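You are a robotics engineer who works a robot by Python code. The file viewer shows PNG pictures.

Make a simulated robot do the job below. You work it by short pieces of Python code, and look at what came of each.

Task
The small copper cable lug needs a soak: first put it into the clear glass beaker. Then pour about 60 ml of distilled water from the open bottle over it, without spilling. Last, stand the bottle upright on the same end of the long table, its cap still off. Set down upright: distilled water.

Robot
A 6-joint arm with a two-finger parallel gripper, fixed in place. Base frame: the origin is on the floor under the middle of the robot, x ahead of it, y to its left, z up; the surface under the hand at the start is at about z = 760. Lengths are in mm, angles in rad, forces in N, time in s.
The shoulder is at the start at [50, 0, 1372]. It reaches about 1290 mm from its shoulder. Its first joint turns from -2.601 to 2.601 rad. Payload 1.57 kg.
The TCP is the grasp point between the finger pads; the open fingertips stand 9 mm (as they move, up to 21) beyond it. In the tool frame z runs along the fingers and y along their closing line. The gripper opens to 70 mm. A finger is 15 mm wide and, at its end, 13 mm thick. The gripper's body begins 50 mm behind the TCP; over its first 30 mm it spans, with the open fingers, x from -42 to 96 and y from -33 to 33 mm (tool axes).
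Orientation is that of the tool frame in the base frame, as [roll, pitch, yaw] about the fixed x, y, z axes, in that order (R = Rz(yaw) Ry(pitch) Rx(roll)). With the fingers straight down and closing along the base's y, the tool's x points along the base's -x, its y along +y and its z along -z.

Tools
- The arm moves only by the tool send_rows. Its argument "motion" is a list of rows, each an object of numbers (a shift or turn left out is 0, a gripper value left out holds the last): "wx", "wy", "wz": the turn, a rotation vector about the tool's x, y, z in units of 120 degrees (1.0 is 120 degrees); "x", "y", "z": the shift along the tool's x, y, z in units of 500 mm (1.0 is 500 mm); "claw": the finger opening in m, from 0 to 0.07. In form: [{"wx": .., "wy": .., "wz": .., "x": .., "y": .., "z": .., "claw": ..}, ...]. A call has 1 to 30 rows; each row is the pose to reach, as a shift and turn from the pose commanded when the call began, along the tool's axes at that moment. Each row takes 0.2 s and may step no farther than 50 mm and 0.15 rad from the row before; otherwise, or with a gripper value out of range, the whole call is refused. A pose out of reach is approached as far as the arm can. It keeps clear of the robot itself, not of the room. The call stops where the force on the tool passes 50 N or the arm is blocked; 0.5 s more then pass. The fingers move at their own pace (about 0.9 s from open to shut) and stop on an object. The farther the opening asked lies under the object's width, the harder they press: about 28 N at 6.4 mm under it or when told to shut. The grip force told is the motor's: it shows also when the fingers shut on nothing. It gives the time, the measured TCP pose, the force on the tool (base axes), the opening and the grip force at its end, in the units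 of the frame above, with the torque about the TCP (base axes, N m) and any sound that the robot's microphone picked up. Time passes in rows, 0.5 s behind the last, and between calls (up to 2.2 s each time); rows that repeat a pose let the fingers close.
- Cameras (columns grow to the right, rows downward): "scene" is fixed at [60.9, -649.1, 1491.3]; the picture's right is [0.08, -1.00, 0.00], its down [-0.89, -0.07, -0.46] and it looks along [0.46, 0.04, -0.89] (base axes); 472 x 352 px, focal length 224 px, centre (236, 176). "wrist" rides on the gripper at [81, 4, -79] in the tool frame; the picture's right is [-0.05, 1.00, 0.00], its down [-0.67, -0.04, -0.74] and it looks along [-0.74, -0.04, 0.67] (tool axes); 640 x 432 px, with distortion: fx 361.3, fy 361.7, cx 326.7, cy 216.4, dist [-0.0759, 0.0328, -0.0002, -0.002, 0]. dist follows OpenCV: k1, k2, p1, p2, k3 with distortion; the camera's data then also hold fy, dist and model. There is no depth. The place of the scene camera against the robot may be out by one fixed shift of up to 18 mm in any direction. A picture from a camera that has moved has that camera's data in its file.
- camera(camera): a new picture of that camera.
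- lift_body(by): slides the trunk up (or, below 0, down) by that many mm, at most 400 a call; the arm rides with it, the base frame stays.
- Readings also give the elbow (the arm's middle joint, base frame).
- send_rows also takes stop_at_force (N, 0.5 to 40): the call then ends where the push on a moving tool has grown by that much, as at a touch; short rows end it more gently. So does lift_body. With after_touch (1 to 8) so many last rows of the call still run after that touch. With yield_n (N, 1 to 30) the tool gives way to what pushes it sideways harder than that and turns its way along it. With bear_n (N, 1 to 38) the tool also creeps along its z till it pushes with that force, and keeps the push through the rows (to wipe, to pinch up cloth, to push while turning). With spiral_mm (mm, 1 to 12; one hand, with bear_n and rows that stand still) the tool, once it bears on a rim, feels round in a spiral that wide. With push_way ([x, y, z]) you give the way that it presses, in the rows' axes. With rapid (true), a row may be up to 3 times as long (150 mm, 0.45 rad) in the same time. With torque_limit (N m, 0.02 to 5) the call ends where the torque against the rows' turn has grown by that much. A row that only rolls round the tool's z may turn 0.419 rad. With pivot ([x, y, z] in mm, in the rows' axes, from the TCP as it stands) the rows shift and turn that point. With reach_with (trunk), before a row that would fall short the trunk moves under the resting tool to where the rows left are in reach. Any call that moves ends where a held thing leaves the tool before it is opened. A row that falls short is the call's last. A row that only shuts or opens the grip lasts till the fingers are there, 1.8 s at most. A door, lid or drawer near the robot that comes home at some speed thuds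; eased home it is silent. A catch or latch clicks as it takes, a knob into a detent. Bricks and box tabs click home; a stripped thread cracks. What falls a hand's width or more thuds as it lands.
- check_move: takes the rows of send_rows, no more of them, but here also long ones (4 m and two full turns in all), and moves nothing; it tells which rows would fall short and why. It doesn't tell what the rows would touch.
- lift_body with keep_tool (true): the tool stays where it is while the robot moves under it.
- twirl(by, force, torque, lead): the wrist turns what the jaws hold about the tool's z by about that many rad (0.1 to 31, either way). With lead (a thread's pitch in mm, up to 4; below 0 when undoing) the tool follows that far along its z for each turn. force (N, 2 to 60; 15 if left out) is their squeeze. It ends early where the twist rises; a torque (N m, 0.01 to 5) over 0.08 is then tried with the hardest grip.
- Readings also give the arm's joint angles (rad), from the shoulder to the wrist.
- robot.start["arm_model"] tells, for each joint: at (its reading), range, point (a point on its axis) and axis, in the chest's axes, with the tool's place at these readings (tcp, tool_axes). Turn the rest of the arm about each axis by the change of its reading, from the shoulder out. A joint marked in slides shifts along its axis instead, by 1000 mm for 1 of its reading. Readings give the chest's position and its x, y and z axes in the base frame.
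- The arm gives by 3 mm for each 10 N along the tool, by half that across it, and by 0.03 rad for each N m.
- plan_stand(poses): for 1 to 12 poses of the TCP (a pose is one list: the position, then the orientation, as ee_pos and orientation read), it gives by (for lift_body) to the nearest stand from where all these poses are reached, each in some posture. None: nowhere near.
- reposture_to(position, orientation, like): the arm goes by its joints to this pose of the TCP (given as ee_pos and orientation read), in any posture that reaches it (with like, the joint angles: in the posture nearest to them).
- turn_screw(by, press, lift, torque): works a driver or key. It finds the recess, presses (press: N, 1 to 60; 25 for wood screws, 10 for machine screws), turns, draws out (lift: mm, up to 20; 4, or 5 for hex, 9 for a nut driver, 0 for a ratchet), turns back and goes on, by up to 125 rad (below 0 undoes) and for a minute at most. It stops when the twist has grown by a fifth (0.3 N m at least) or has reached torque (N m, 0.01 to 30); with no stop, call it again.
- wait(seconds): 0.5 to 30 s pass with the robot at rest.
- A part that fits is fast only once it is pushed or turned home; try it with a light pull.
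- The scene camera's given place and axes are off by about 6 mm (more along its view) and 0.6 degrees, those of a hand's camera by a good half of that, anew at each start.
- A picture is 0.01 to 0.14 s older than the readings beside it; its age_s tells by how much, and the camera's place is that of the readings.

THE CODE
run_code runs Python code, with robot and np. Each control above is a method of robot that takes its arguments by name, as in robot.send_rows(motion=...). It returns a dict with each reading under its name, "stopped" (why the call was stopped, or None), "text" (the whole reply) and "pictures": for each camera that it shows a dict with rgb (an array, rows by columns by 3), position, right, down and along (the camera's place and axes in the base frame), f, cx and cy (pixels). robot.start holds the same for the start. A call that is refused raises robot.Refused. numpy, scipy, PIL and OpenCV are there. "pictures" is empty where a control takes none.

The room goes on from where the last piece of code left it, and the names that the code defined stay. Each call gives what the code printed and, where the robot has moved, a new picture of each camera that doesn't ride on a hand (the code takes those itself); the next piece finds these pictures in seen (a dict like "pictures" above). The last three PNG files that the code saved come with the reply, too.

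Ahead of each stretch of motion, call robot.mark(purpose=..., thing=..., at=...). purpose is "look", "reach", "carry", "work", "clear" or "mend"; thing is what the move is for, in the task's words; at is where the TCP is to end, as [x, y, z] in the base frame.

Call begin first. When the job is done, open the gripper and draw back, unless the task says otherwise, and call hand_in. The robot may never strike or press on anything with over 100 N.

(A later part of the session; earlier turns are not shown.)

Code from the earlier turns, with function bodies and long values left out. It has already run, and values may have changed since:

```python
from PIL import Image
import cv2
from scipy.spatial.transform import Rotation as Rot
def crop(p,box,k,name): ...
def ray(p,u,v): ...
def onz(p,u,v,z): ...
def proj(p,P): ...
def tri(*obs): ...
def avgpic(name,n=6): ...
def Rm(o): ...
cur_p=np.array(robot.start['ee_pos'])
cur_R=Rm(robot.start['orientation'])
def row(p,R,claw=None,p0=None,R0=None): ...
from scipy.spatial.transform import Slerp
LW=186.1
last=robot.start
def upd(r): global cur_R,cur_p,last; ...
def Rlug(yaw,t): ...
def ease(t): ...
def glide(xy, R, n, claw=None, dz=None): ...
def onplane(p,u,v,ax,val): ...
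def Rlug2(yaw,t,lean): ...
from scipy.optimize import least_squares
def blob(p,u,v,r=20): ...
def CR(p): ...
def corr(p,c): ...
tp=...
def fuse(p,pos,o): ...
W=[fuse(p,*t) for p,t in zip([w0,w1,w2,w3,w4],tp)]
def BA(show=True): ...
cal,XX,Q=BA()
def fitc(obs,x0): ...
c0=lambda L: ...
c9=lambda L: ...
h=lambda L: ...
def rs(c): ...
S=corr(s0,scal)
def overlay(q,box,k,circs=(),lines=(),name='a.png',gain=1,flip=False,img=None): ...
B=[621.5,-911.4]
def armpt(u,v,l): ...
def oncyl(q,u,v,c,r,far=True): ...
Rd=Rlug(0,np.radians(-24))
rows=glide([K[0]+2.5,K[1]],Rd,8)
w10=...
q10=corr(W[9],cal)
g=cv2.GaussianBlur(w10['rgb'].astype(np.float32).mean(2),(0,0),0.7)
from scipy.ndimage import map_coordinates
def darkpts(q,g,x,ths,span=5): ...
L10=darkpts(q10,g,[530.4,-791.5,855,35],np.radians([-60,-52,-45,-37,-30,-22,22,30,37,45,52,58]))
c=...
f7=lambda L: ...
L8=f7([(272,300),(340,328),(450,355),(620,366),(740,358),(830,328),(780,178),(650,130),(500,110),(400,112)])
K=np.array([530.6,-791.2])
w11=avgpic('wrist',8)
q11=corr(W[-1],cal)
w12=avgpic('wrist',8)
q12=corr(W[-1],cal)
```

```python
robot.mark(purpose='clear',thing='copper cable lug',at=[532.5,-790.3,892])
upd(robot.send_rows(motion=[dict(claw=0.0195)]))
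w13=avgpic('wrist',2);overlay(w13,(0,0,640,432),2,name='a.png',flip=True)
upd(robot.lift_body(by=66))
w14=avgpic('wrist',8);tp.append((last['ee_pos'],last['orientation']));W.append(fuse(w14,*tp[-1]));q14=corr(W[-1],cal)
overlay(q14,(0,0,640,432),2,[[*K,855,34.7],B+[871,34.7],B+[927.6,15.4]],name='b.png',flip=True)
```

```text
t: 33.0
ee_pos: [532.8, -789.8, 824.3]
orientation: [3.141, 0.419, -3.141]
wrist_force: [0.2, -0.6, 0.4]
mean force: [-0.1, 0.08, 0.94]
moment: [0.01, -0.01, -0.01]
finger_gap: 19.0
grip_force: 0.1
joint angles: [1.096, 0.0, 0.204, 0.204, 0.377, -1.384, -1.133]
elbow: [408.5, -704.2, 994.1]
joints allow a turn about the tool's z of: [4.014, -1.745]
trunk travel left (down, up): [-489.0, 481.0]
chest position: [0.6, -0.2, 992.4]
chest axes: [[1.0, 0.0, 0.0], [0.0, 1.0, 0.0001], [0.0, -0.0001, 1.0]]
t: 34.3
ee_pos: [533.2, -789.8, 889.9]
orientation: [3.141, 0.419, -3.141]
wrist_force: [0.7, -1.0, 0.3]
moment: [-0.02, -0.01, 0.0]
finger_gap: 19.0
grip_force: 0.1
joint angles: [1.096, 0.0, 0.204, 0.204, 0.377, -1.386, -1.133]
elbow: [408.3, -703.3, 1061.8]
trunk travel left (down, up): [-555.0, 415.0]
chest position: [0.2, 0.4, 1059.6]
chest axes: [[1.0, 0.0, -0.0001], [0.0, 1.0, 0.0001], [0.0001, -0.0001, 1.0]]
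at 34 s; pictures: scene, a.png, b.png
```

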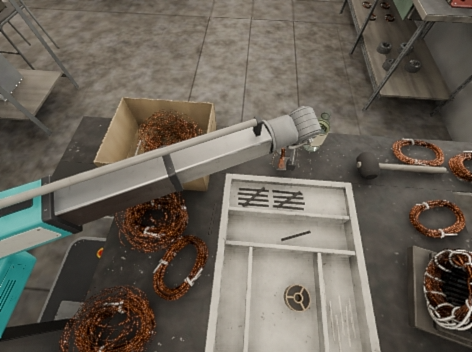

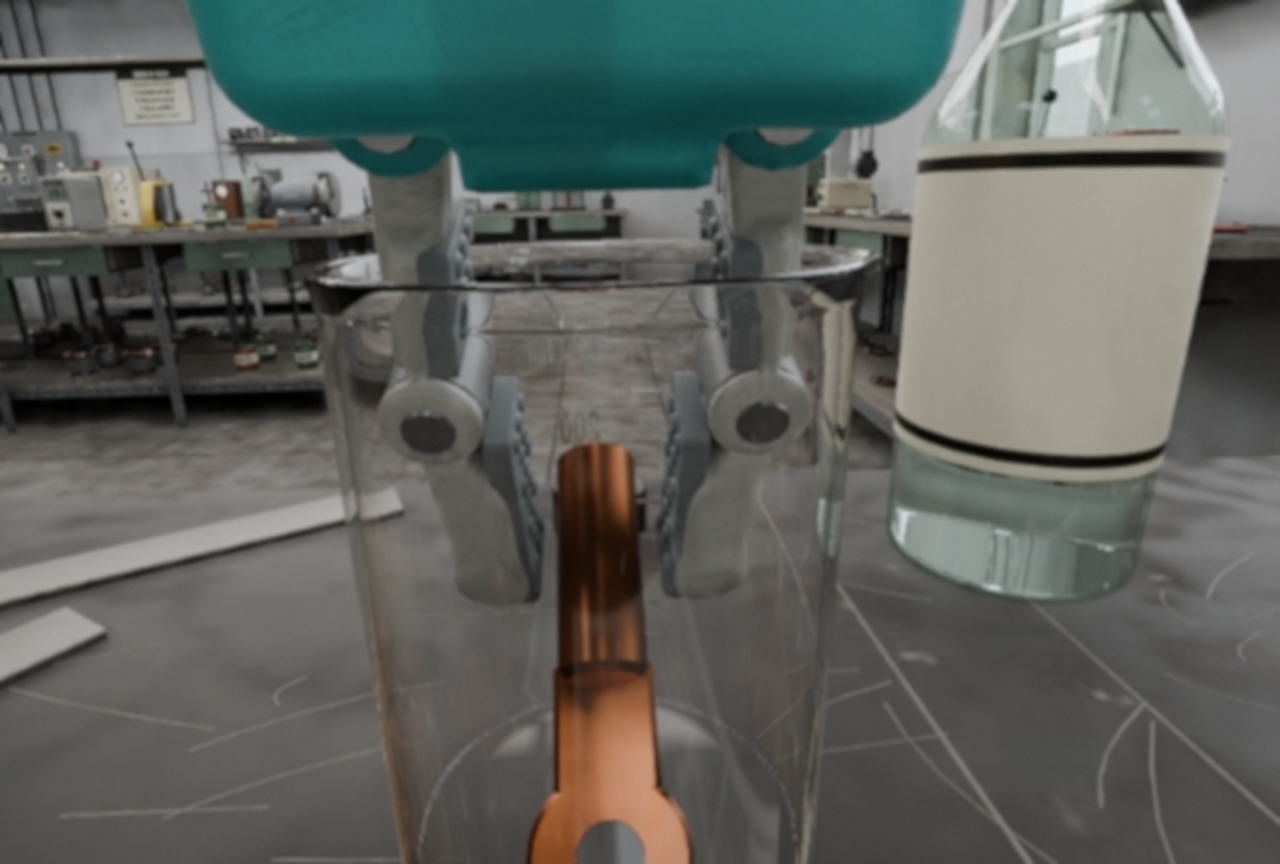

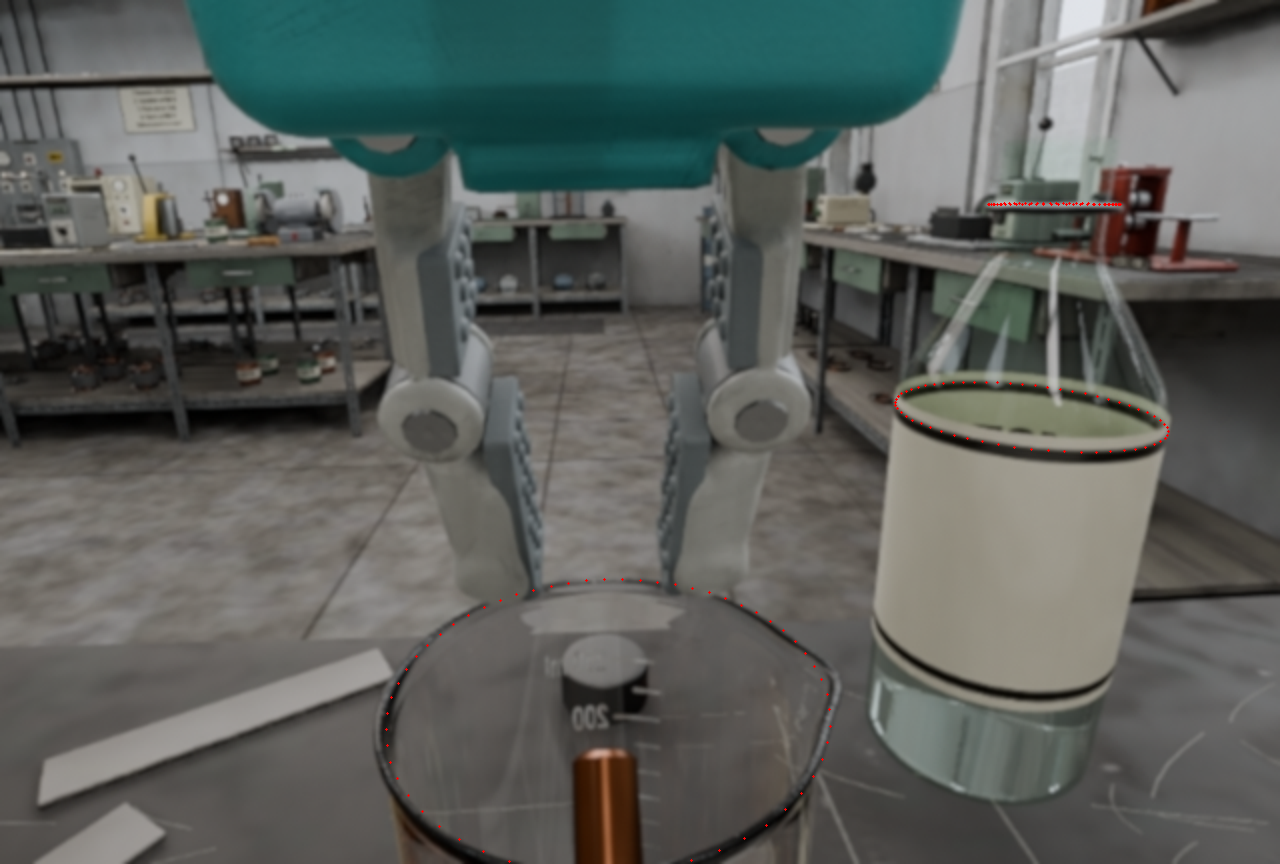

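```python
fl=lambda L:[(640-u/2-.5,432-v/2-.5) for u,v in L]
print('label top',fitc([(Q[0],c0([(150,695),(210,683),(300,705),(380,765),(415,825),(380,866),(300,872),(200,830),(135,765)])),(Q[8],c9([(100,715),(190,704),(300,718),(380,748),(130,753),(230,778),(330,780)])),
 (q14,fl([(910,421),(980,448),(1080,457),(1150,447),(1100,398),(1000,385),(930,387)])),(q11,fl([(920,330),(1000,346),(1100,351),(1170,345),(1120,312),(1000,308)]))],[621,-911,871,35]))
def green(p):
    a=cv2.GaussianBlur(p['rgb'].astype(np.float32),(0,0),0.8)+8
    g=(a[...,1]/((a[...,0]+a[...,2])/2)-1)*1500+90
    return np.repeat(np.clip(g,0,255).astype(np.uint8)[...,None],3,2)
def sil(q,prof):
    d=np.array(B)-q['position'][:2];d/=np.linalg.norm(d);n=np.array([-d[1],d[0]])
    return [[*(np.array(B)+sg*r*n),z] for z,r in prof for sg in(-1,1)]
prof=[(z,np.interp(z,[760,878,915,945],[34.3,34.3,12.8,12.8])) for z in np.arange(760,951,5)]
overlay(q11,(30,260,200,432),6,[],[sil(q11,prof)],name='a.png',flip=True)
overlay(q14,(40,220,200,390),6,[],[sil(q14,prof)],name='b.png',flip=True,img=green(w14))
overlay(q11,(30,260,200,432),6,[],[sil(q11,prof)],name='c.png',flip=True,img=green(w11))
print('water line',[oncyl(S,295+u/16,100+v/16,np.array(B),34).round(1) for u,v in [(300,432),(370,440),(450,480)]])
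print('water line',[oncyl(Q[0],135-u/8-.5,265-v/8-.5,np.array(B),34).round(1) for u,v in [(375,570),(450,590),(520,640)]])
```

```text
label top (array([ 620.1, -910.2,  871.3,   34.8]), np.float64(0.9))
water line [array([ 654.5, -903.2,  830.2]), array([ 654.4, -919.8,  829. ]), array([ 643.6, -937.3,  829.4])]
water line [array([ 652.7, -924.9,  834.9]), array([ 644.5, -936.4,  836.6]), array([ 630.4, -944.2,  835.7])]
at 34 s; pictures: a.png, b.png, c.png
```

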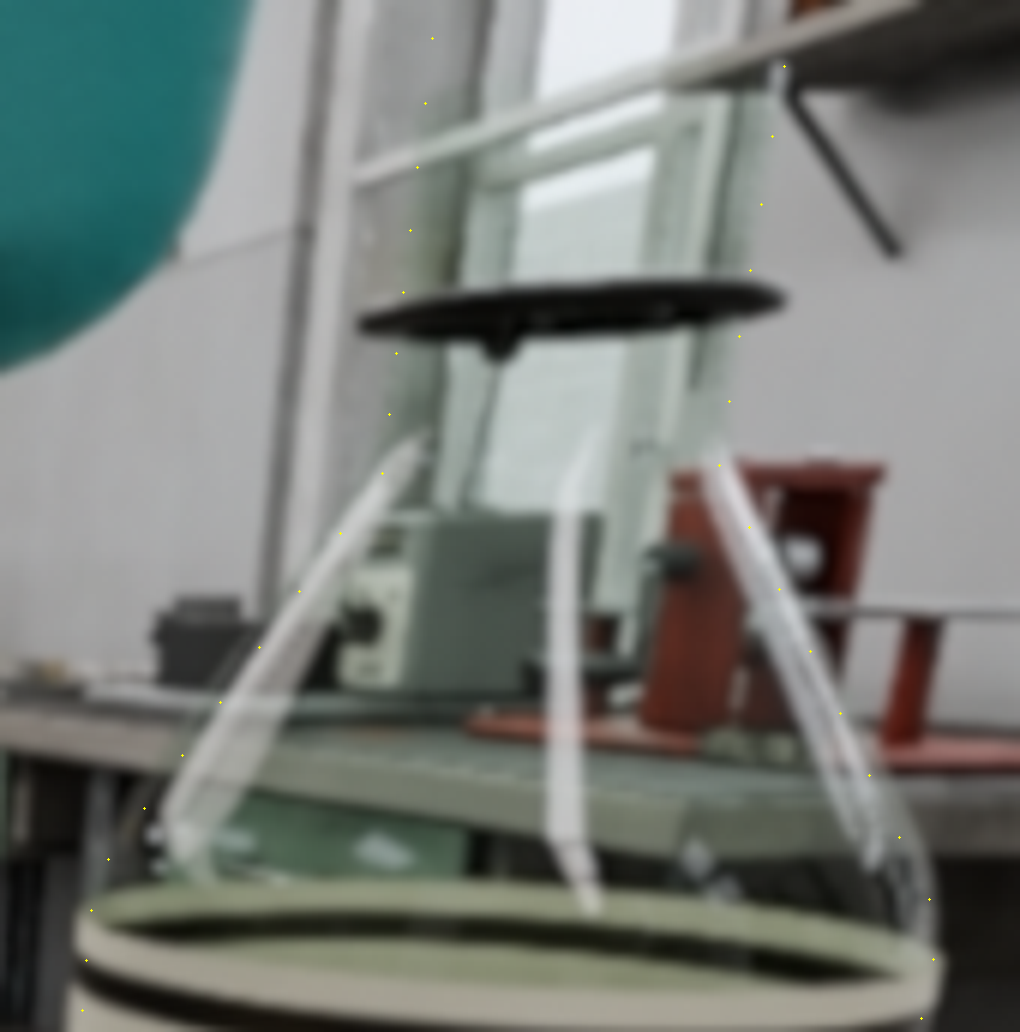

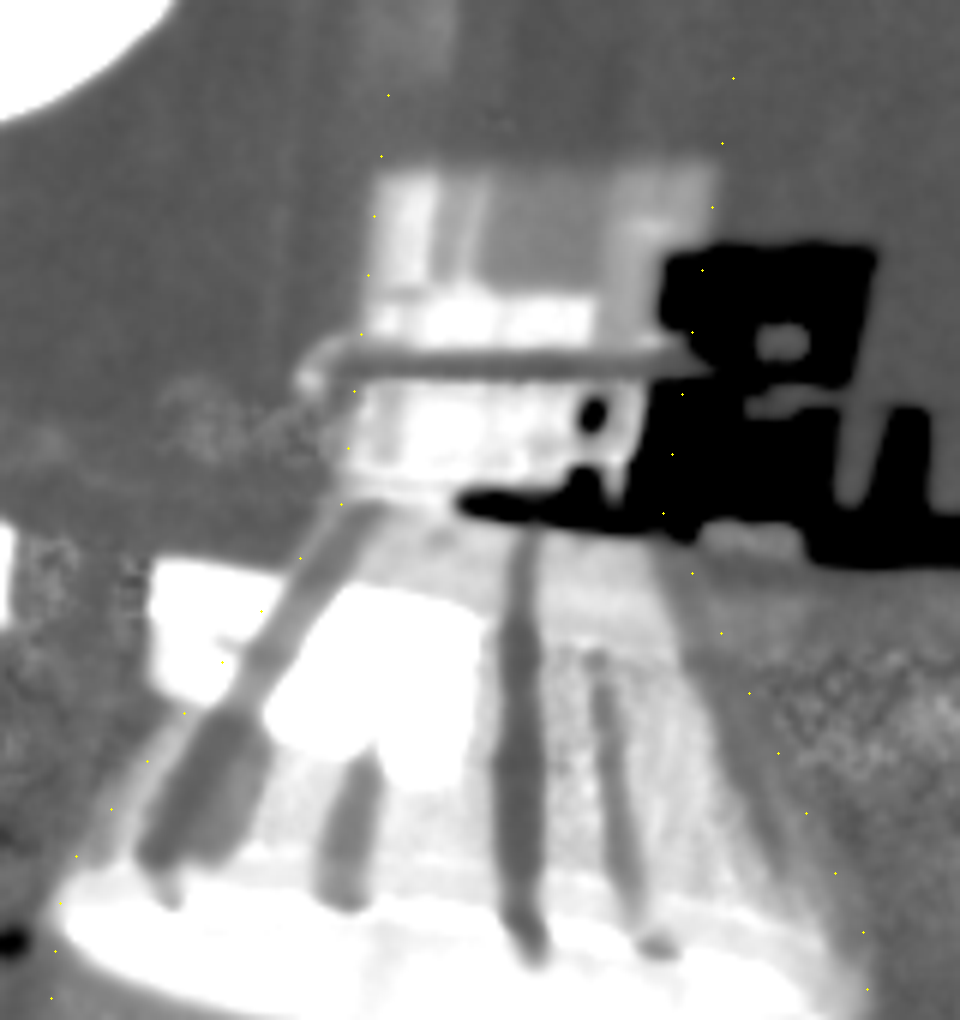

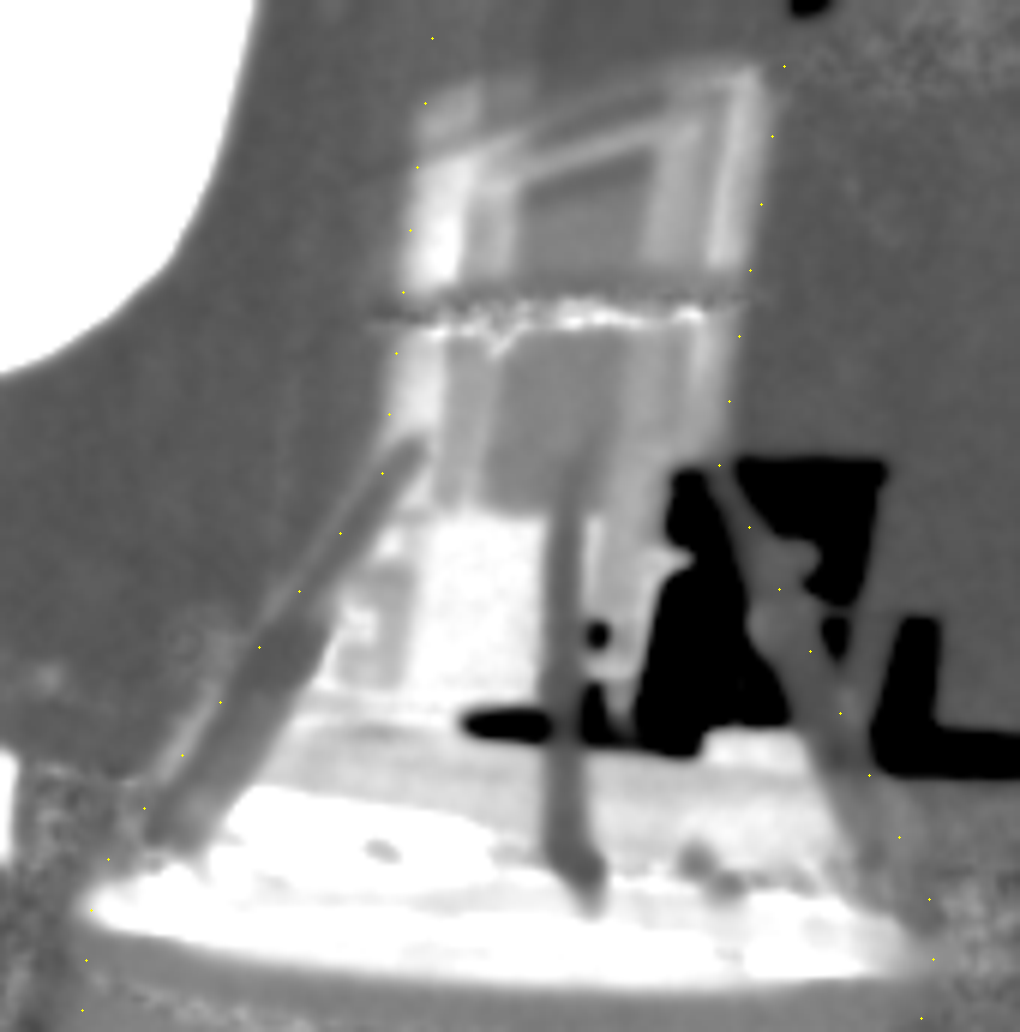

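```python
B=[620.5,-910.6]
am=robot.start['arm_model']
def FK(j):
    p=np.array(am['tcp']);R=np.array(am['tool_axes']).T
    for i in range(6,-1,-1):
        d=j[i]-am['at'][i];ax=np.array(am['axis'][i]);pt=np.array(am['point'][i])
        if am['slides'][i]: p=p+ax*1000*d
        else:
            M=Rot.from_rotvec(ax*d).as_matrix();p=pt+M@(p-pt);R=M@R
    return p,R
def IK(xy,R,j0):
    f=lambda x:[x[0],0,x[1],x[1],x[2],x[3],x[4]]
    def res(x):
        p,Rr=FK(f(x));return np.r_[(p[:2]-xy[:2])/300,Rot.from_matrix(R.T@Rr).as_rotvec()]
    return np.array(f(least_squares(res,[j0[0],j0[2],j0[4],j0[5],j0[6]]).x))
def Rb(psi,phi=0,al=15): return Rlug(np.radians(psi),np.radians(al-90))@Rot.from_euler('z',-np.radians(phi)).as_matrix()
j=IK(np.array(B),Rb(-15),[1.1,0,.25,.25,1.2,-1,-1.3]);print('grasp',j.round(3))
for psi in (-25,-33,-38,-42):
    jj=IK(K-30*np.array([np.cos(np.radians(psi+105)),np.sin(np.radians(psi+105))]),Rb(psi,90),[1.1,0,.25,.25,1.2,-.7,-2.8])
    print(psi,jj.round(3),'box lateral',np.array([339,-527.4])@[np.sin(jj[0]),np.cos(jj[0])])
gx,gy,gz=np.meshgrid(np.arange(-35,35,.8)+.13,np.arange(-35,35,.8)+.21,np.arange(762.5,943.5,.8),indexing='ij')
m=np.hypot(gx,gy)<np.interp(gz,[762,766,876,885,917,944],[31,33.9,33.9,32.5,12,12]);vx,vz=gx[m],gz[m];dv=.8**3/1000
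print('full',m.sum()*dv,[(z,round((vz<z).sum()*dv)) for z in (829,833,836)])
def Vret(th,hd=0):
    t=np.radians(th);return (((vz-943.5)*np.cos(t)-(vx-12)*np.sin(t))<hd).sum()*dv
for th in (60,65,70,74,76,78,80,82,84,86,88,90): print(th,round(Vret(th)),round(Vret(th,3)),round(Vret(th,6)))
```

```text
grasp [ 1.14   0.     0.235  0.235  1.236 -0.906 -1.359]
-25 [ 1.174  0.     0.164  0.164  1.191 -0.774 -2.864] box lateral 108.58324727012591
-33 [ 1.153  0.     0.155  0.155  1.114 -0.627 -2.763] box lateral 95.78622416743706
-38 [ 1.138  0.     0.15   0.15   1.04  -0.537 -2.675] box lateral 86.53747753092259
-42 [ 1.125  0.     0.147  0.147  0.959 -0.468 -2.582] box lateral 78.50251113132424
full 505.8263040000001 [(829, 241), (833, 255), (836, 264)]
60 486 494 500
65 469 480 490
70 442 458 472
74 407 428 447
76 382 407 429
78 350 378 404
80 316 345 373
82 279 309 339
84 242 272 303
86 205 235 266
88 169 198 228
90 134 164 188
at 34 s; pictures: none, as the robot has not moved
```

```python
Rn=Rb(-15);Pn=np.r_[B,927.5]-2*np.r_[Rn[:2,2],0]
wz=(cur_p-LW*cur_R[:,2])[2];sl=Slerp([0,1],Rot.from_matrix([cur_R,Rn]));rows=[];n=12
fp=np.array([[x,y,z] for x in(-8,8) for y in(-42,-25,25,42) for z in(-40,-20,0,20)]+[[x,y,z] for x in(-42,20) for y in(-33,0,33) for z in(-50,-80)]+[[96,y,z] for y in(-20,20) for z in(-55,-95)])
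for i in range(1,n+1):
    t=i/n;Ri=sl(ease(min(1,t*1.12))).as_matrix()
    p=np.array([cur_p[0]+(Pn[0]-cur_p[0])*ease(t)**2.2,cur_p[1]+(Pn[1]-cur_p[1])*ease(t)**1.4,wz+LW*Ri[2,2]])
    rows.append(row(p,Ri,0.05 if i>2 else None))
    F=p+fp@Ri.T;dr=np.hypot(*(F[:,:2]-B).T)-np.interp(F[:,2],[885,917],[35,16]);db=np.hypot(np.maximum(dr,0),np.maximum(F[:,2]-944,0))
    dk=np.hypot(np.maximum(np.hypot(*(F[:,:2]-K).T)-36,0),np.maximum(F[:,2]-857,0));print(p.round(),db.min().round(),dk.min().round())
c=robot.check_move(motion=rows)['text'];print(c)
if c.startswith('every'):
    robot.mark(purpose='reach',thing='bottle of distilled water',at=Pn.tolist())
    upd(robot.send_rows(motion=rows))
    w15=avgpic('wrist',6);q15=corr(fuse(w15,last['ee_pos'],last['orientation']),cal)
    overlay(q15,(0,0,640,432),2,[[*K,855,34.7],B+[871,34.7],B+[927.6,15.4]],name='a.png',flip=True)
```

```text
[ 533. -790.  892.] 71.0 13.0
[ 533. -793.  897.] 69.0 18.0
[ 535. -799.  905.] 68.0 26.0
[ 538. -808.  917.] 68.0 39.0
[ 543. -820.  933.] 61.0 55.0
[ 552. -835.  951.] 47.0 62.0
[ 563. -852.  969.] 38.0 61.0
[ 577. -869.  987.] 35.0 65.0
[ 592. -885. 1001.] 43.0 73.0
[ 605. -898. 1010.] 53.0 81.0
[ 615. -907. 1012.] 56.0 87.0
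[ 619. -910. 1012.] 56.0 89.0
every row is in reach
t: 37.2
ee_pos: [617.3, -911.6, 1012.3]
orientation: [-3.139, 1.312, 2.882]
wrist_force: [0.1, 0.2, 0.7]
moment: [0.01, -0.01, -0.01]
finger_gap: 49.9
grip_force: 0.0
joint angles: [1.143, 0.0, 0.236, 0.236, 1.239, -0.908, -1.363]
elbow: [402.8, -772.0, 1060.5]
joints allow a turn about the tool's z of: [4.363, -1.571]
trunk travel left (down, up): [-555.0, 415.0]
chest position: [0.1, 0.5, 1059.6]
chest axes: [[1.0, 0.0, 0.0], [0.0, 1.0, 0.0], [0.0, 0.0, 1.0]]
Traceback (most recent call last):
  File "code28", line 16, in <module>
    overlay(q15,(0,0,640,432),2,[[*K,855,34.7],B+[871,34.7],B+[927.6,15.4]],name='a.png',flip=True)
    ~~~~~~~^^^^^^^^^^^^^^^^^^^^^^^^^^^^^^^^^^^^^^^^^^^^^^^^^^^^^^^^^^^^^^^^^^^^^^^^^^^^^^^^^^^^^^^^
  File "code20", line 9, in overlay
    for u,v in C: cv2.circle(im,(int(round(u)),int(round(v))),1,(255,0,0),-1)
                  ~~~~~~~~~~^^^^^^^^^^^^^^^^^^^^^^^^^^^^^^^^^^^^^^^^^^^^^^^^^
cv2.error: OpenCV(4.12.0) :-1: error: (-5:Bad argument) in function 'circle'
> Overload resolution failed:
>  - Can't parse 'center'. Sequence item with index 1 has a wrong type
>  - Can't parse 'center'. Sequence item with index 1 has a wrong type
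at 37 s; pictures: scene
```

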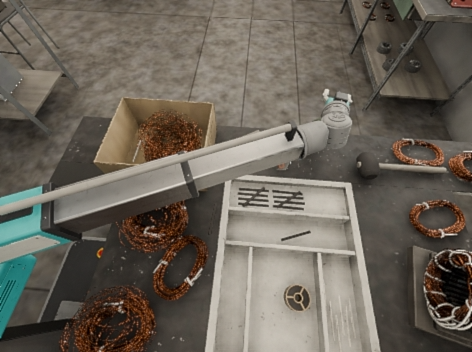

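```python
def overlay(q,box,k,circs=(),lines=(),name='a.png',gain=1,flip=False,img=None,rot=0):
    im=np.array(Image.fromarray(q['rgb'] if img is None else img).crop(box).resize(((box[2]-box[0])*k,(box[3]-box[1])*k),Image.BICUBIC))
    if gain!=1: im=np.clip((im.astype(float)-im.mean())*gain+128,0,255).astype(np.uint8)
    off=0.5 if 'dist' in q else 0
    th=np.linspace(0,2*np.pi,60)
    def draw(P,col):
        P=np.array(P,float);P=P[(P-q['position'])@q['along']>10]
        if len(P)==0: return
        for u,v in (proj(q,P)+off-box[:2])*k:
            if abs(u)<5000 and abs(v)<5000: cv2.circle(im,(int(round(u)),int(round(v))),1,col,-1)
    for x in circs: draw(np.c_[x[0]+x[3]*np.cos(th),x[1]+x[3]*np.sin(th),np.full_like(th,x[2])],(255,0,0))
    for L in lines: draw(L,(255,255,0))
    if flip: im=im[::-1,::-1]
    if rot: im=np.rot90(im,rot)
    if name: Image.fromarray(np.ascontiguousarray(im)).save(name)
    return im
overlay(q15,(0,0,640,432),2,[B+[943.5,12.6],B+[927.6,15.4]],name='a.png',flip=True);
```

```text
at 37 s; pictures: a.png
```

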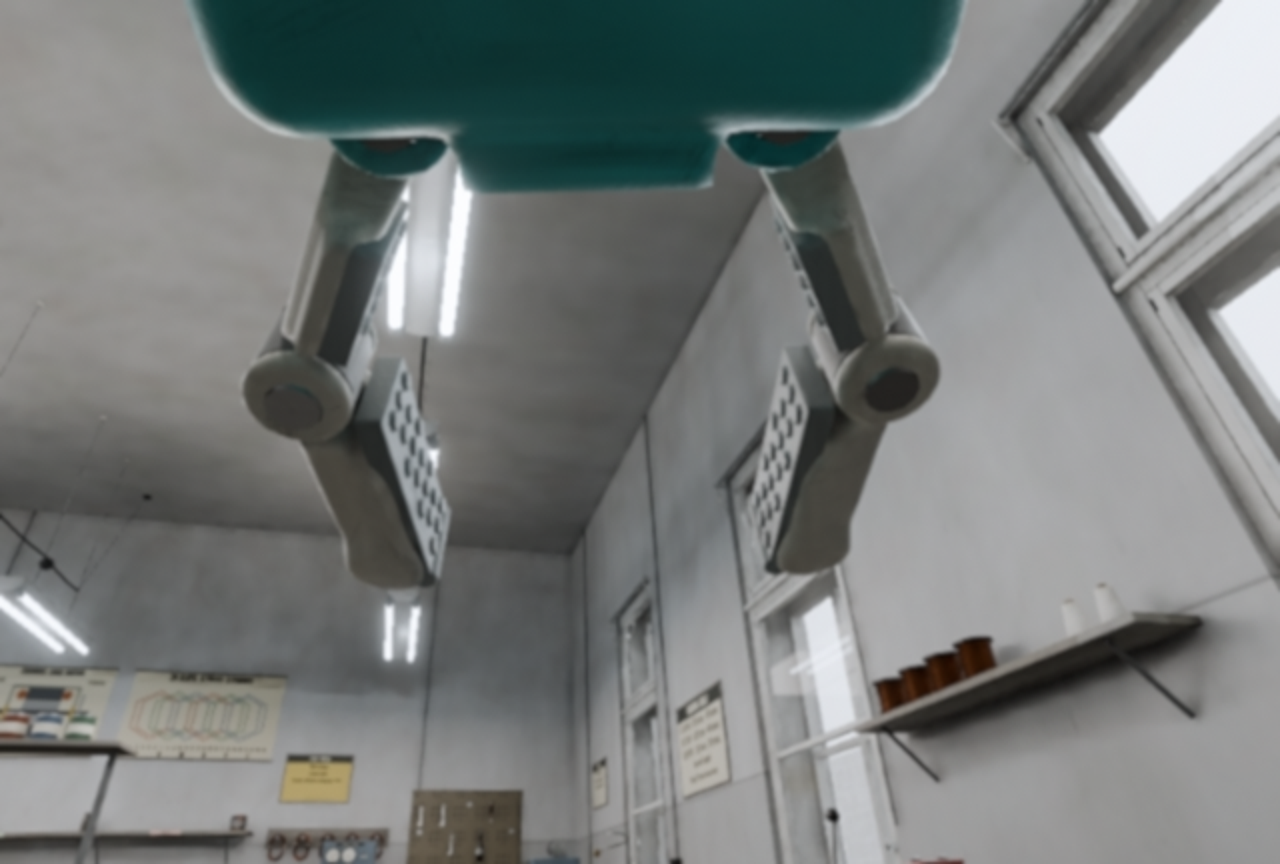

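```python
robot.mark(purpose='reach',thing='bottle of distilled water',at=Pn.tolist())
upd(robot.lift_body(by=-50))
def shot(n=6):
    w=avgpic('wrist',n);return corr(fuse(w,last['ee_pos'],last['orientation']),cal)
q16=shot()
overlay(q16,(0,0,640,432),2,[B+[943.5,12.6],B+[927.6,16]],name='a.png',flip=True);
```

```text
t: 38.1
ee_pos: [617.1, -911.6, 960.8]
orientation: [-3.139, 1.313, 2.881]
wrist_force: [-1.3, -0.4, 0.7]
moment: [0.02, -0.02, -0.02]
finger_gap: 49.9
grip_force: 0.0
joint angles: [1.143, 0.0, 0.236, 0.236, 1.241, -0.908, -1.363]
elbow: [401.5, -773.9, 1006.5]
trunk travel left (down, up): [-505.0, 465.0]
chest position: [-0.1, -0.2, 1008.7]
chest axes: [[1.0, 0.0, -0.0001], [0.0, 1.0, 0.0002], [0.0001, -0.0002, 1.0]]
at 38 s; pictures: scene, a.png
```

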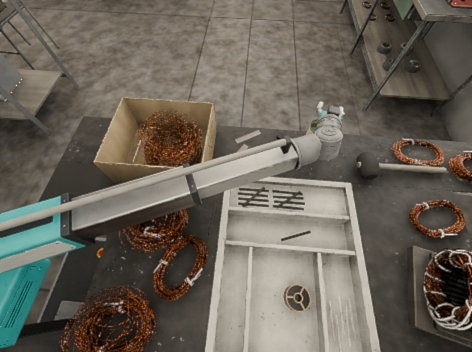

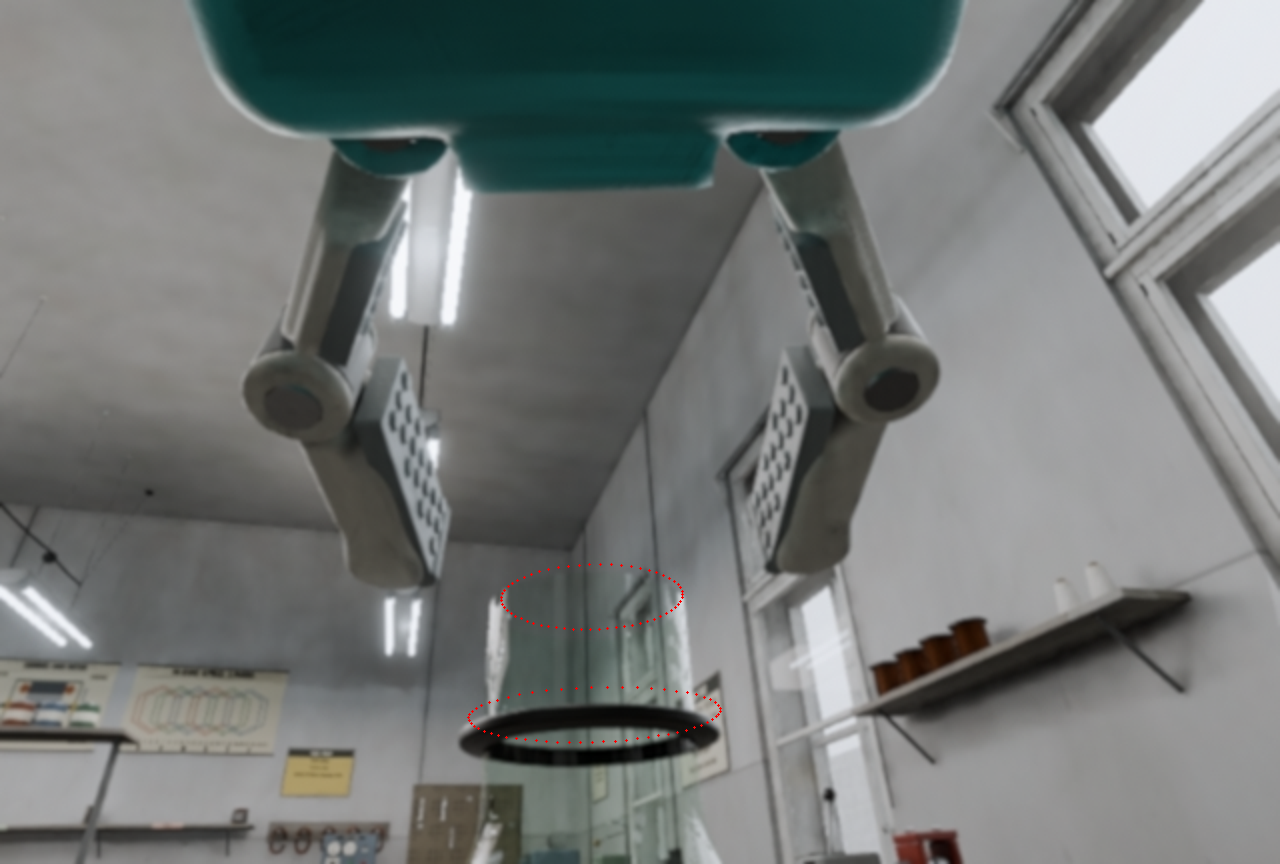

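```python
robot.mark(purpose='reach',thing='bottle of distilled water',at=[617.3,-911.5,926.5])
upd(robot.lift_body(by=-34.5))
q17=shot(3)
overlay(q17,(0,0,640,432),2,[B+[943,13],B+[925.5,16]],name='a.png',flip=True)
upd(robot.send_rows(motion=[dict(y=0.0012/0.5,claw=0.0)]*5))
q18=shot();Pgrasp=cur_p.copy();Rgrasp=cur_R.copy();tgrasp=last['trunk travel left (down, up)']
overlay(q18,(0,0,640,432),2,[B+[943,13],B+[925.5,16]],name='b.png',flip=True);
```

```text
t: 39.2
ee_pos: [617.4, -910.9, 927.7]
orientation: [-3.139, 1.313, 2.883]
wrist_force: [0.2, 0.1, 0.0]
moment: [0.02, 0.01, 0.03]
finger_gap: 49.9
grip_force: 0.0
joint angles: [1.143, 0.0, 0.236, 0.236, 1.241, -0.908, -1.363]
elbow: [401.4, -772.0, 972.6]
trunk travel left (down, up): [-470.0, 500.0]
chest position: [0.8, -1.1, 974.1]
chest axes: [[1.0, 0.0, 0.0], [0.0, 1.0, 0.0], [0.0, 0.0, 1.0]]
t: 40.2
ee_pos: [618.7, -909.6, 928.1]
orientation: [-3.137, 1.313, 2.883]
wrist_force: [0.9, -0.1, 0.3]
mean force: [0.2, -0.1, 0.33]
moment: [-0.01, -0.03, 0.01]
finger_gap: 26.1
grip_force: 27.6
joint angles: [1.141, 0.0, 0.234, 0.234, 1.239, -0.906, -1.363]
elbow: [402.8, -772.4, 975.4]
joints allow a turn about the tool's z of: [4.363, -1.571]
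trunk travel left (down, up): [-470.0, 500.0]
chest position: [0.8, -1.1, 974.2]
chest axes: [[1.0, 0.0, 0.0], [0.0, 1.0, 0.0], [0.0, 0.0, 1.0]]
at 40 s; pictures: scene, a.png, b.png
```

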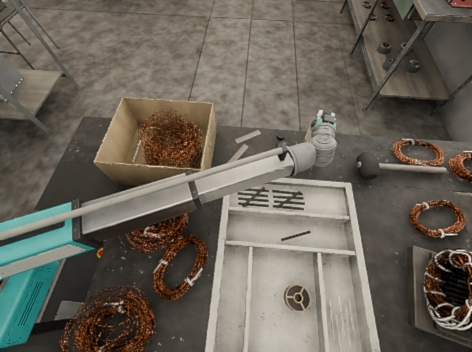

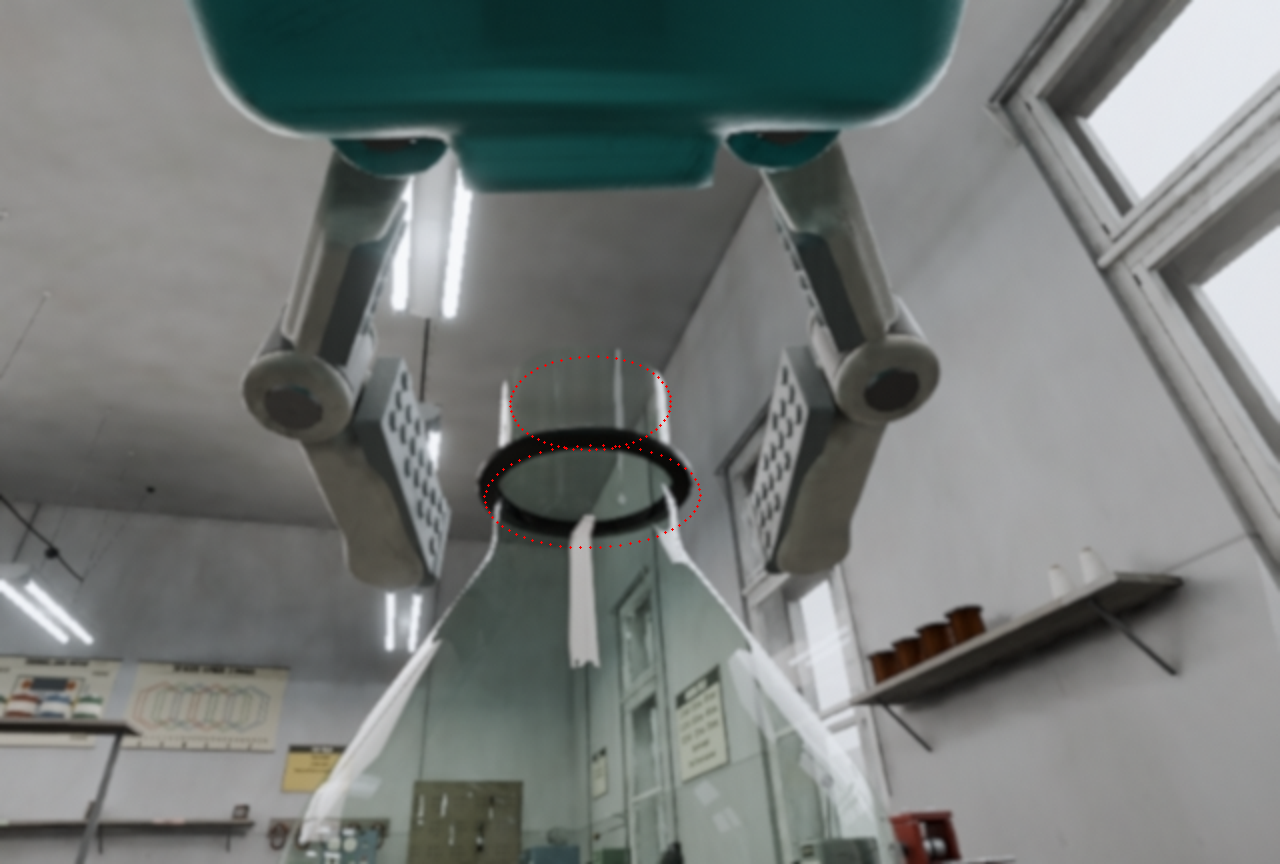

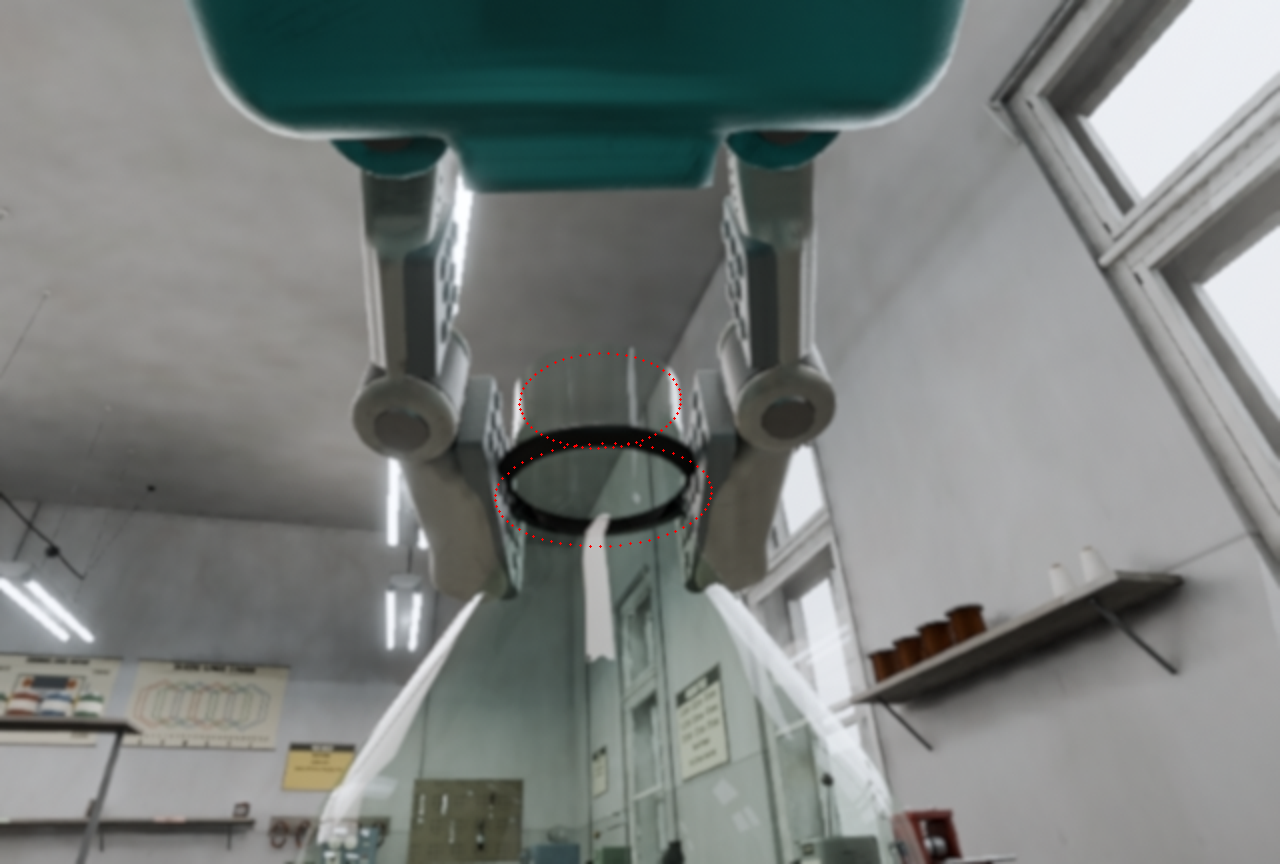

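```python
robot.mark(purpose='carry',thing='bottle of distilled water',at=[516.5,-816.6,897])
upd(robot.lift_body(by=24))
r=upd(robot.wait(seconds=1.5));F0=np.array(r.get('mean force',r['wrist_force']))
q19=shot();overlay(q19,(0,0,640,432),2,name='a.png',flip=True)
# bottle in tool frame
ang=np.linspace(0,2*np.pi,24,endpoint=False)
rad=lambda z:np.interp(z,[761,876,885,917,944],[34.8,34.8,33,13,13])
BP=np.array([[B[0]+rad(z)*np.cos(a),B[1]+.5+rad(z)*np.sin(a),z] for z in np.linspace(761,944.5,38) for a in ang])
BT=(BP-Pgrasp)@Rgrasp;mouthT=(np.array([B[0],B[1]+.5,944.5])-Pgrasp)@Rgrasp;axT=np.array([0,0,1.])@Rgrasp;print(mouthT,axT)
GT=np.array([[x,y,z] for x in(-8,8) for y,z in[(26,20),(-26,20),(30.5,-19),(-30.5,-19),(26,0),(-26,0),(24,-45),(-24,-45)]]+[[x,y,z] for x in(-42,-20,0,20) for y in(-33,0,33) for z in(-50,-65,-80)]+[[x,y,z] for x in(65,96) for y in(-22,22) for z in(-55,-95)]+[[46*np.cos(a),46*np.sin(a),z] for a in ang for z in(-85,-110)])
def lip(p,R):
    u=R@axT;d=np.array([0,0,-1.])+u[2]*u;d/=max(np.linalg.norm(d),1e-6);return p+R@mouthT+12.5*d,np.degrees(np.arccos(u[2])),u
def clear(p,R):
    out=[]
    for T in(BT,GT):
        F=p+T@R.T;out.append(np.hypot(np.maximum(np.hypot(*(F[:,:2]-K).T)-38,0),np.maximum(F[:,2]-857,0)).min())
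    return np.round(out+[(p+BT@R.T)[:,2].min()-761],1)
PSI=-40
Rp=Rb(PSI,92);l,th,u=lip(np.zeros(3),Rp);pd_=u[:2]/np.linalg.norm(u[:2]);Pp=K-13*pd_-l[:2];print(Pp,pd_,th)
wz=(cur_p-LW*cur_R[:,2])[2];n=20;rows=[]
for i in range(1,n+1):
    e=ease(i/n);Ri=Rb(-15+(PSI+15)*e,68*e);p=np.r_[cur_p[:2]+(Pp-cur_p[:2])*e**1.3,wz+LW*Ri[2,2]]
    rows.append(row(p,Ri));print(p.round(),clear(p,Ri))
print(robot.check_move(motion=rows)['text'])
for ph in(68,75,85,92,100): print(ph,clear(np.r_[Pp,897],Rb(PSI,ph)),lip(np.r_[Pp,897],Rb(PSI,ph))[:2])
```

```text
t: 41.2
ee_pos: [618.9, -910.7, 949.8]
orientation: [-3.14, 1.313, 2.881]
wrist_force: [0.4, -0.8, -4.6]
moment: [-0.03, 0.02, 0.02]
finger_gap: 26.1
grip_force: 28.0
joint angles: [1.143, 0.0, 0.234, 0.234, 1.239, -0.906, -1.363]
elbow: [402.2, -771.6, 1003.3]
trunk travel left (down, up): [-494.0, 476.0]
chest position: [-0.2, -0.4, 998.6]
chest axes: [[1.0, 0.0, -0.0003], [0.0, 1.0, 0.0005], [0.0003, -0.0005, 1.0]]
t: 42.7
ee_pos: [619.0, -910.6, 949.8]
orientation: [-3.139, 1.313, 2.881]
wrist_force: [0.0, -0.6, -5.2]
mean force: [-0.04, 0.11, -4.31]
moment: [0.02, 0.01, -0.01]
finger_gap: 26.1
grip_force: 28.2
joint angles: [1.143, 0.0, 0.234, 0.234, 1.241, -0.906, -1.363]
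elbow: [404.3, -771.2, 999.4]
trunk travel left (down, up): [-494.0, 476.0]
chest position: [-0.2, -0.4, 998.5]
chest axes: [[1.0, 0.0, -0.0003], [0.0, 1.0, 0.0004], [0.0003, -0.0004, 1.0]]
[-16.33429826  -0.03398579  -2.37477266] [-0.96695415 -0.00117089 -0.25494763]
[ 516.24321578 -817.41934614] [0.42634263 0.90456175] 88.02179839753602
[ 619. -910.  949.] [77.4 40.5 20.7]
[ 618. -910.  949.] [77.7 40.9 20. ]
[ 616. -908.  949.] [77.4 41.5 19. ]
[ 614. -906.  949.] [76.4 42.3 18. ]
[ 610. -902.  949.] [74.6 43.5 17.5]
[ 605. -898.  949.] [71.8 45.3 17.5]
[ 599. -893.  949.] [68.3 45.9 18.5]
[ 593. -887.  949.] [64.3 46.7 20.7]
[ 585. -880.  949.] [59.7 48.5 24.1]
[ 577. -873.  949.] [54.9 51.4 28.7]
[ 569. -865.  949.] [50.8 54.3 34.5]
[ 561. -858.  949.] [47.2 57.1 41.3]
[ 552. -850.  949.] [44.5 61.  48.8]
[ 544. -843.  949.] [43.3 65.6 56.5]
[ 537. -836.  949.] [42.7 62.8 64.2]
[ 530. -830.  949.] [42.9 61.5 71.3]
[ 524. -825.  949.] [43.9 61.  77.5]
[ 520. -821.  949.] [45.1 60.8 82.3]
[ 517. -818.  949.] [45.8 60.7 85.5]
[ 516. -817.  949.] [46.  60.7 86.6]
every row is in reach
68 [10.1  8.6 34.5] (array([ 528.06617286, -800.87932369,  892.1937149 ]), np.float64(65.35979263663626))
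75 [14.2  8.6 51. ] (array([ 527.33930476, -801.19834971,  889.84089885]), np.float64(72.01209026135838))
85 [19.7  9.3 76.4] (array([ 526.07252655, -802.06886111,  886.66108308]), np.float64(81.45906466955812))
92 [23.1  9.5 95. ] (array([ 525.05754576, -802.95930274,  884.60425923]), np.float64(88.02179839753602))
100 [ 25.    8.7 105.9] (array([ 523.80775843, -804.24468068,  882.46383369]), np.float64(95.45646075908886))
at 43 s; pictures: scene, a.png
```

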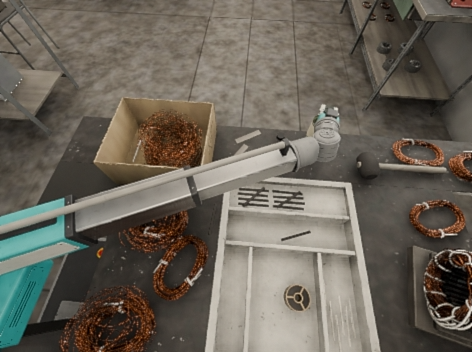

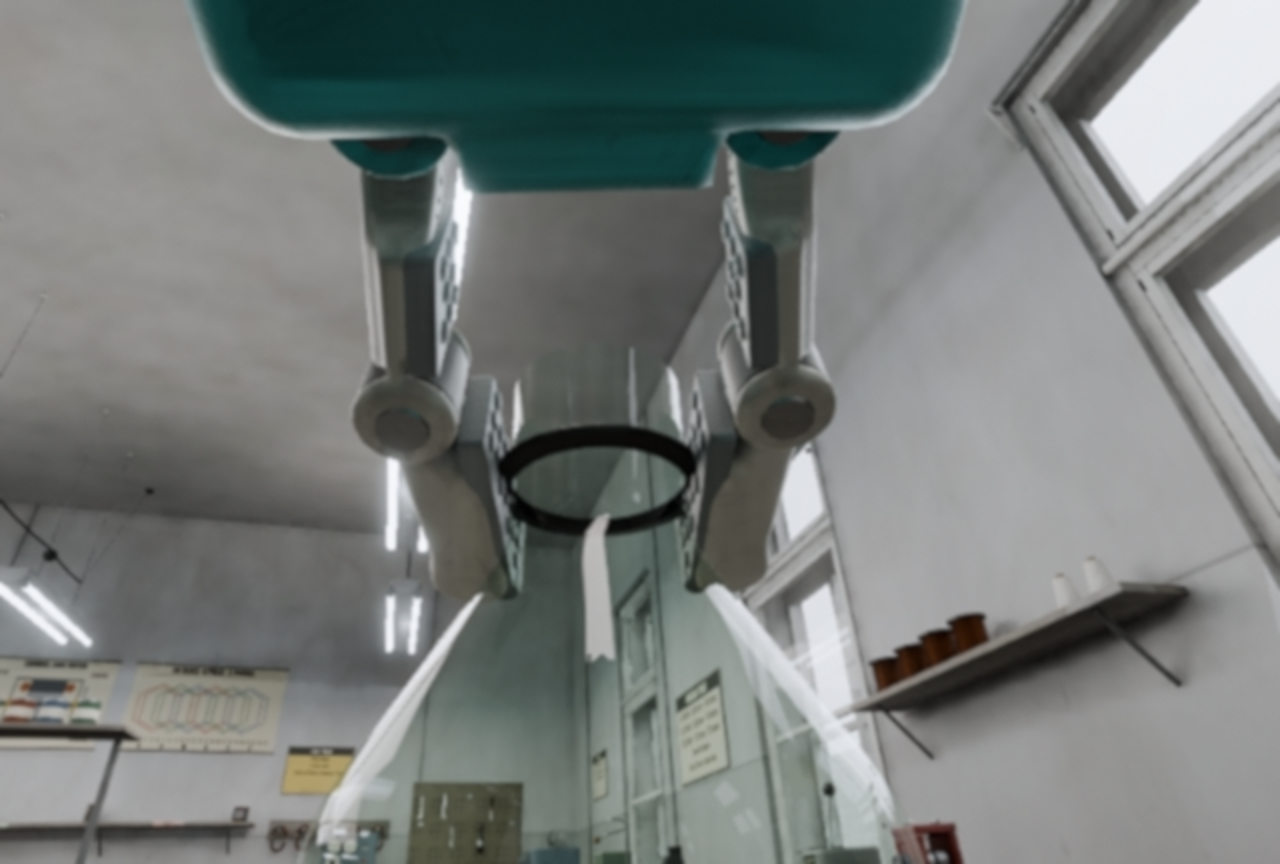

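```python
xs,ys=np.meshgrid(np.arange(150,380,1.),np.arange(-560,-330,1.),indexing='ij')
def warp(q,z):
    P=np.c_[xs.ravel(),ys.ravel(),np.full(xs.size,z)];C=proj(q,P).reshape(*xs.shape,2).astype(np.float32)
    g=q['rgb'][...,0].astype(np.float32);return cv2.remap(g,C[...,0],C[...,1],cv2.INTER_LINEAR,borderValue=np.nan)
def ncc(a,b,k=15):
    f=lambda x:cv2.blur(x,(k,k));ok=f((np.isfinite(a)&np.isfinite(b)).astype(np.float32))>.99;a=np.nan_to_num(a);b=np.nan_to_num(b)
    return np.where(ok,(f(a*b)-f(a)*f(b))/np.sqrt((f(a*a)-f(a)**2+6)*(f(b*b)-f(b)**2+6)),-1)
zs=np.arange(750,930,3.);N=np.array([ncc(warp(Q[2],z),warp(Q[3],z)) for z in zs])
for z,nn in zip(zs,N):
    k=nn>0.85
    if k.sum()>0 and z>800: print(z,k.sum(),xs[k].mean().round(),ys[k].mean().round())
overlay(S,(100,165,205,265),9,[[262,-442,760,90],[262,-442,865,70]],name='a.png');
```

```text
801.0 2647 275.0 -489.0
804.0 2246 297.0 -492.0
807.0 1960 319.0 -493.0
810.0 1871 327.0 -492.0
813.0 1823 331.0 -491.0
816.0 1794 334.0 -491.0
819.0 1688 335.0 -491.0
822.0 1635 335.0 -490.0
825.0 1641 331.0 -489.0
828.0 1614 326.0 -489.0
831.0 1523 324.0 -491.0
834.0 1476 321.0 -493.0
837.0 1573 311.0 -491.0
840.0 1619 305.0 -490.0
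843.0 1565 303.0 -492.0
846.0 1486 303.0 -494.0
849.0 1415 305.0 -496.0
852.0 1421 304.0 -495.0
855.0 1387 304.0 -495.0
858.0 1406 305.0 -493.0
861.0 1676 301.0 -489.0
864.0 2143 299.0 -484.0
867.0 2344 298.0 -483.0
870.0 2314 296.0 -485.0
873.0 2171 297.0 -485.0
876.0 1727 296.0 -490.0
879.0 1169 295.0 -497.0
882.0 956 294.0 -502.0
885.0 864 292.0 -504.0
888.0 808 289.0 -506.0
891.0 766 285.0 -509.0
894.0 742 280.0 -512.0
897.0 700 277.0 -514.0
900.0 670 273.0 -516.0
903.0 647 269.0 -519.0
906.0 605 265.0 -521.0
909.0 569 261.0 -524.0
912.0 523 257.0 -527.0
915.0 484 253.0 -529.0
918.0 446 248.0 -532.0
921.0 404 244.0 -535.0
924.0 387 240.0 -537.0
927.0 382 236.0 -540.0
at 43 s; pictures: a.png
```

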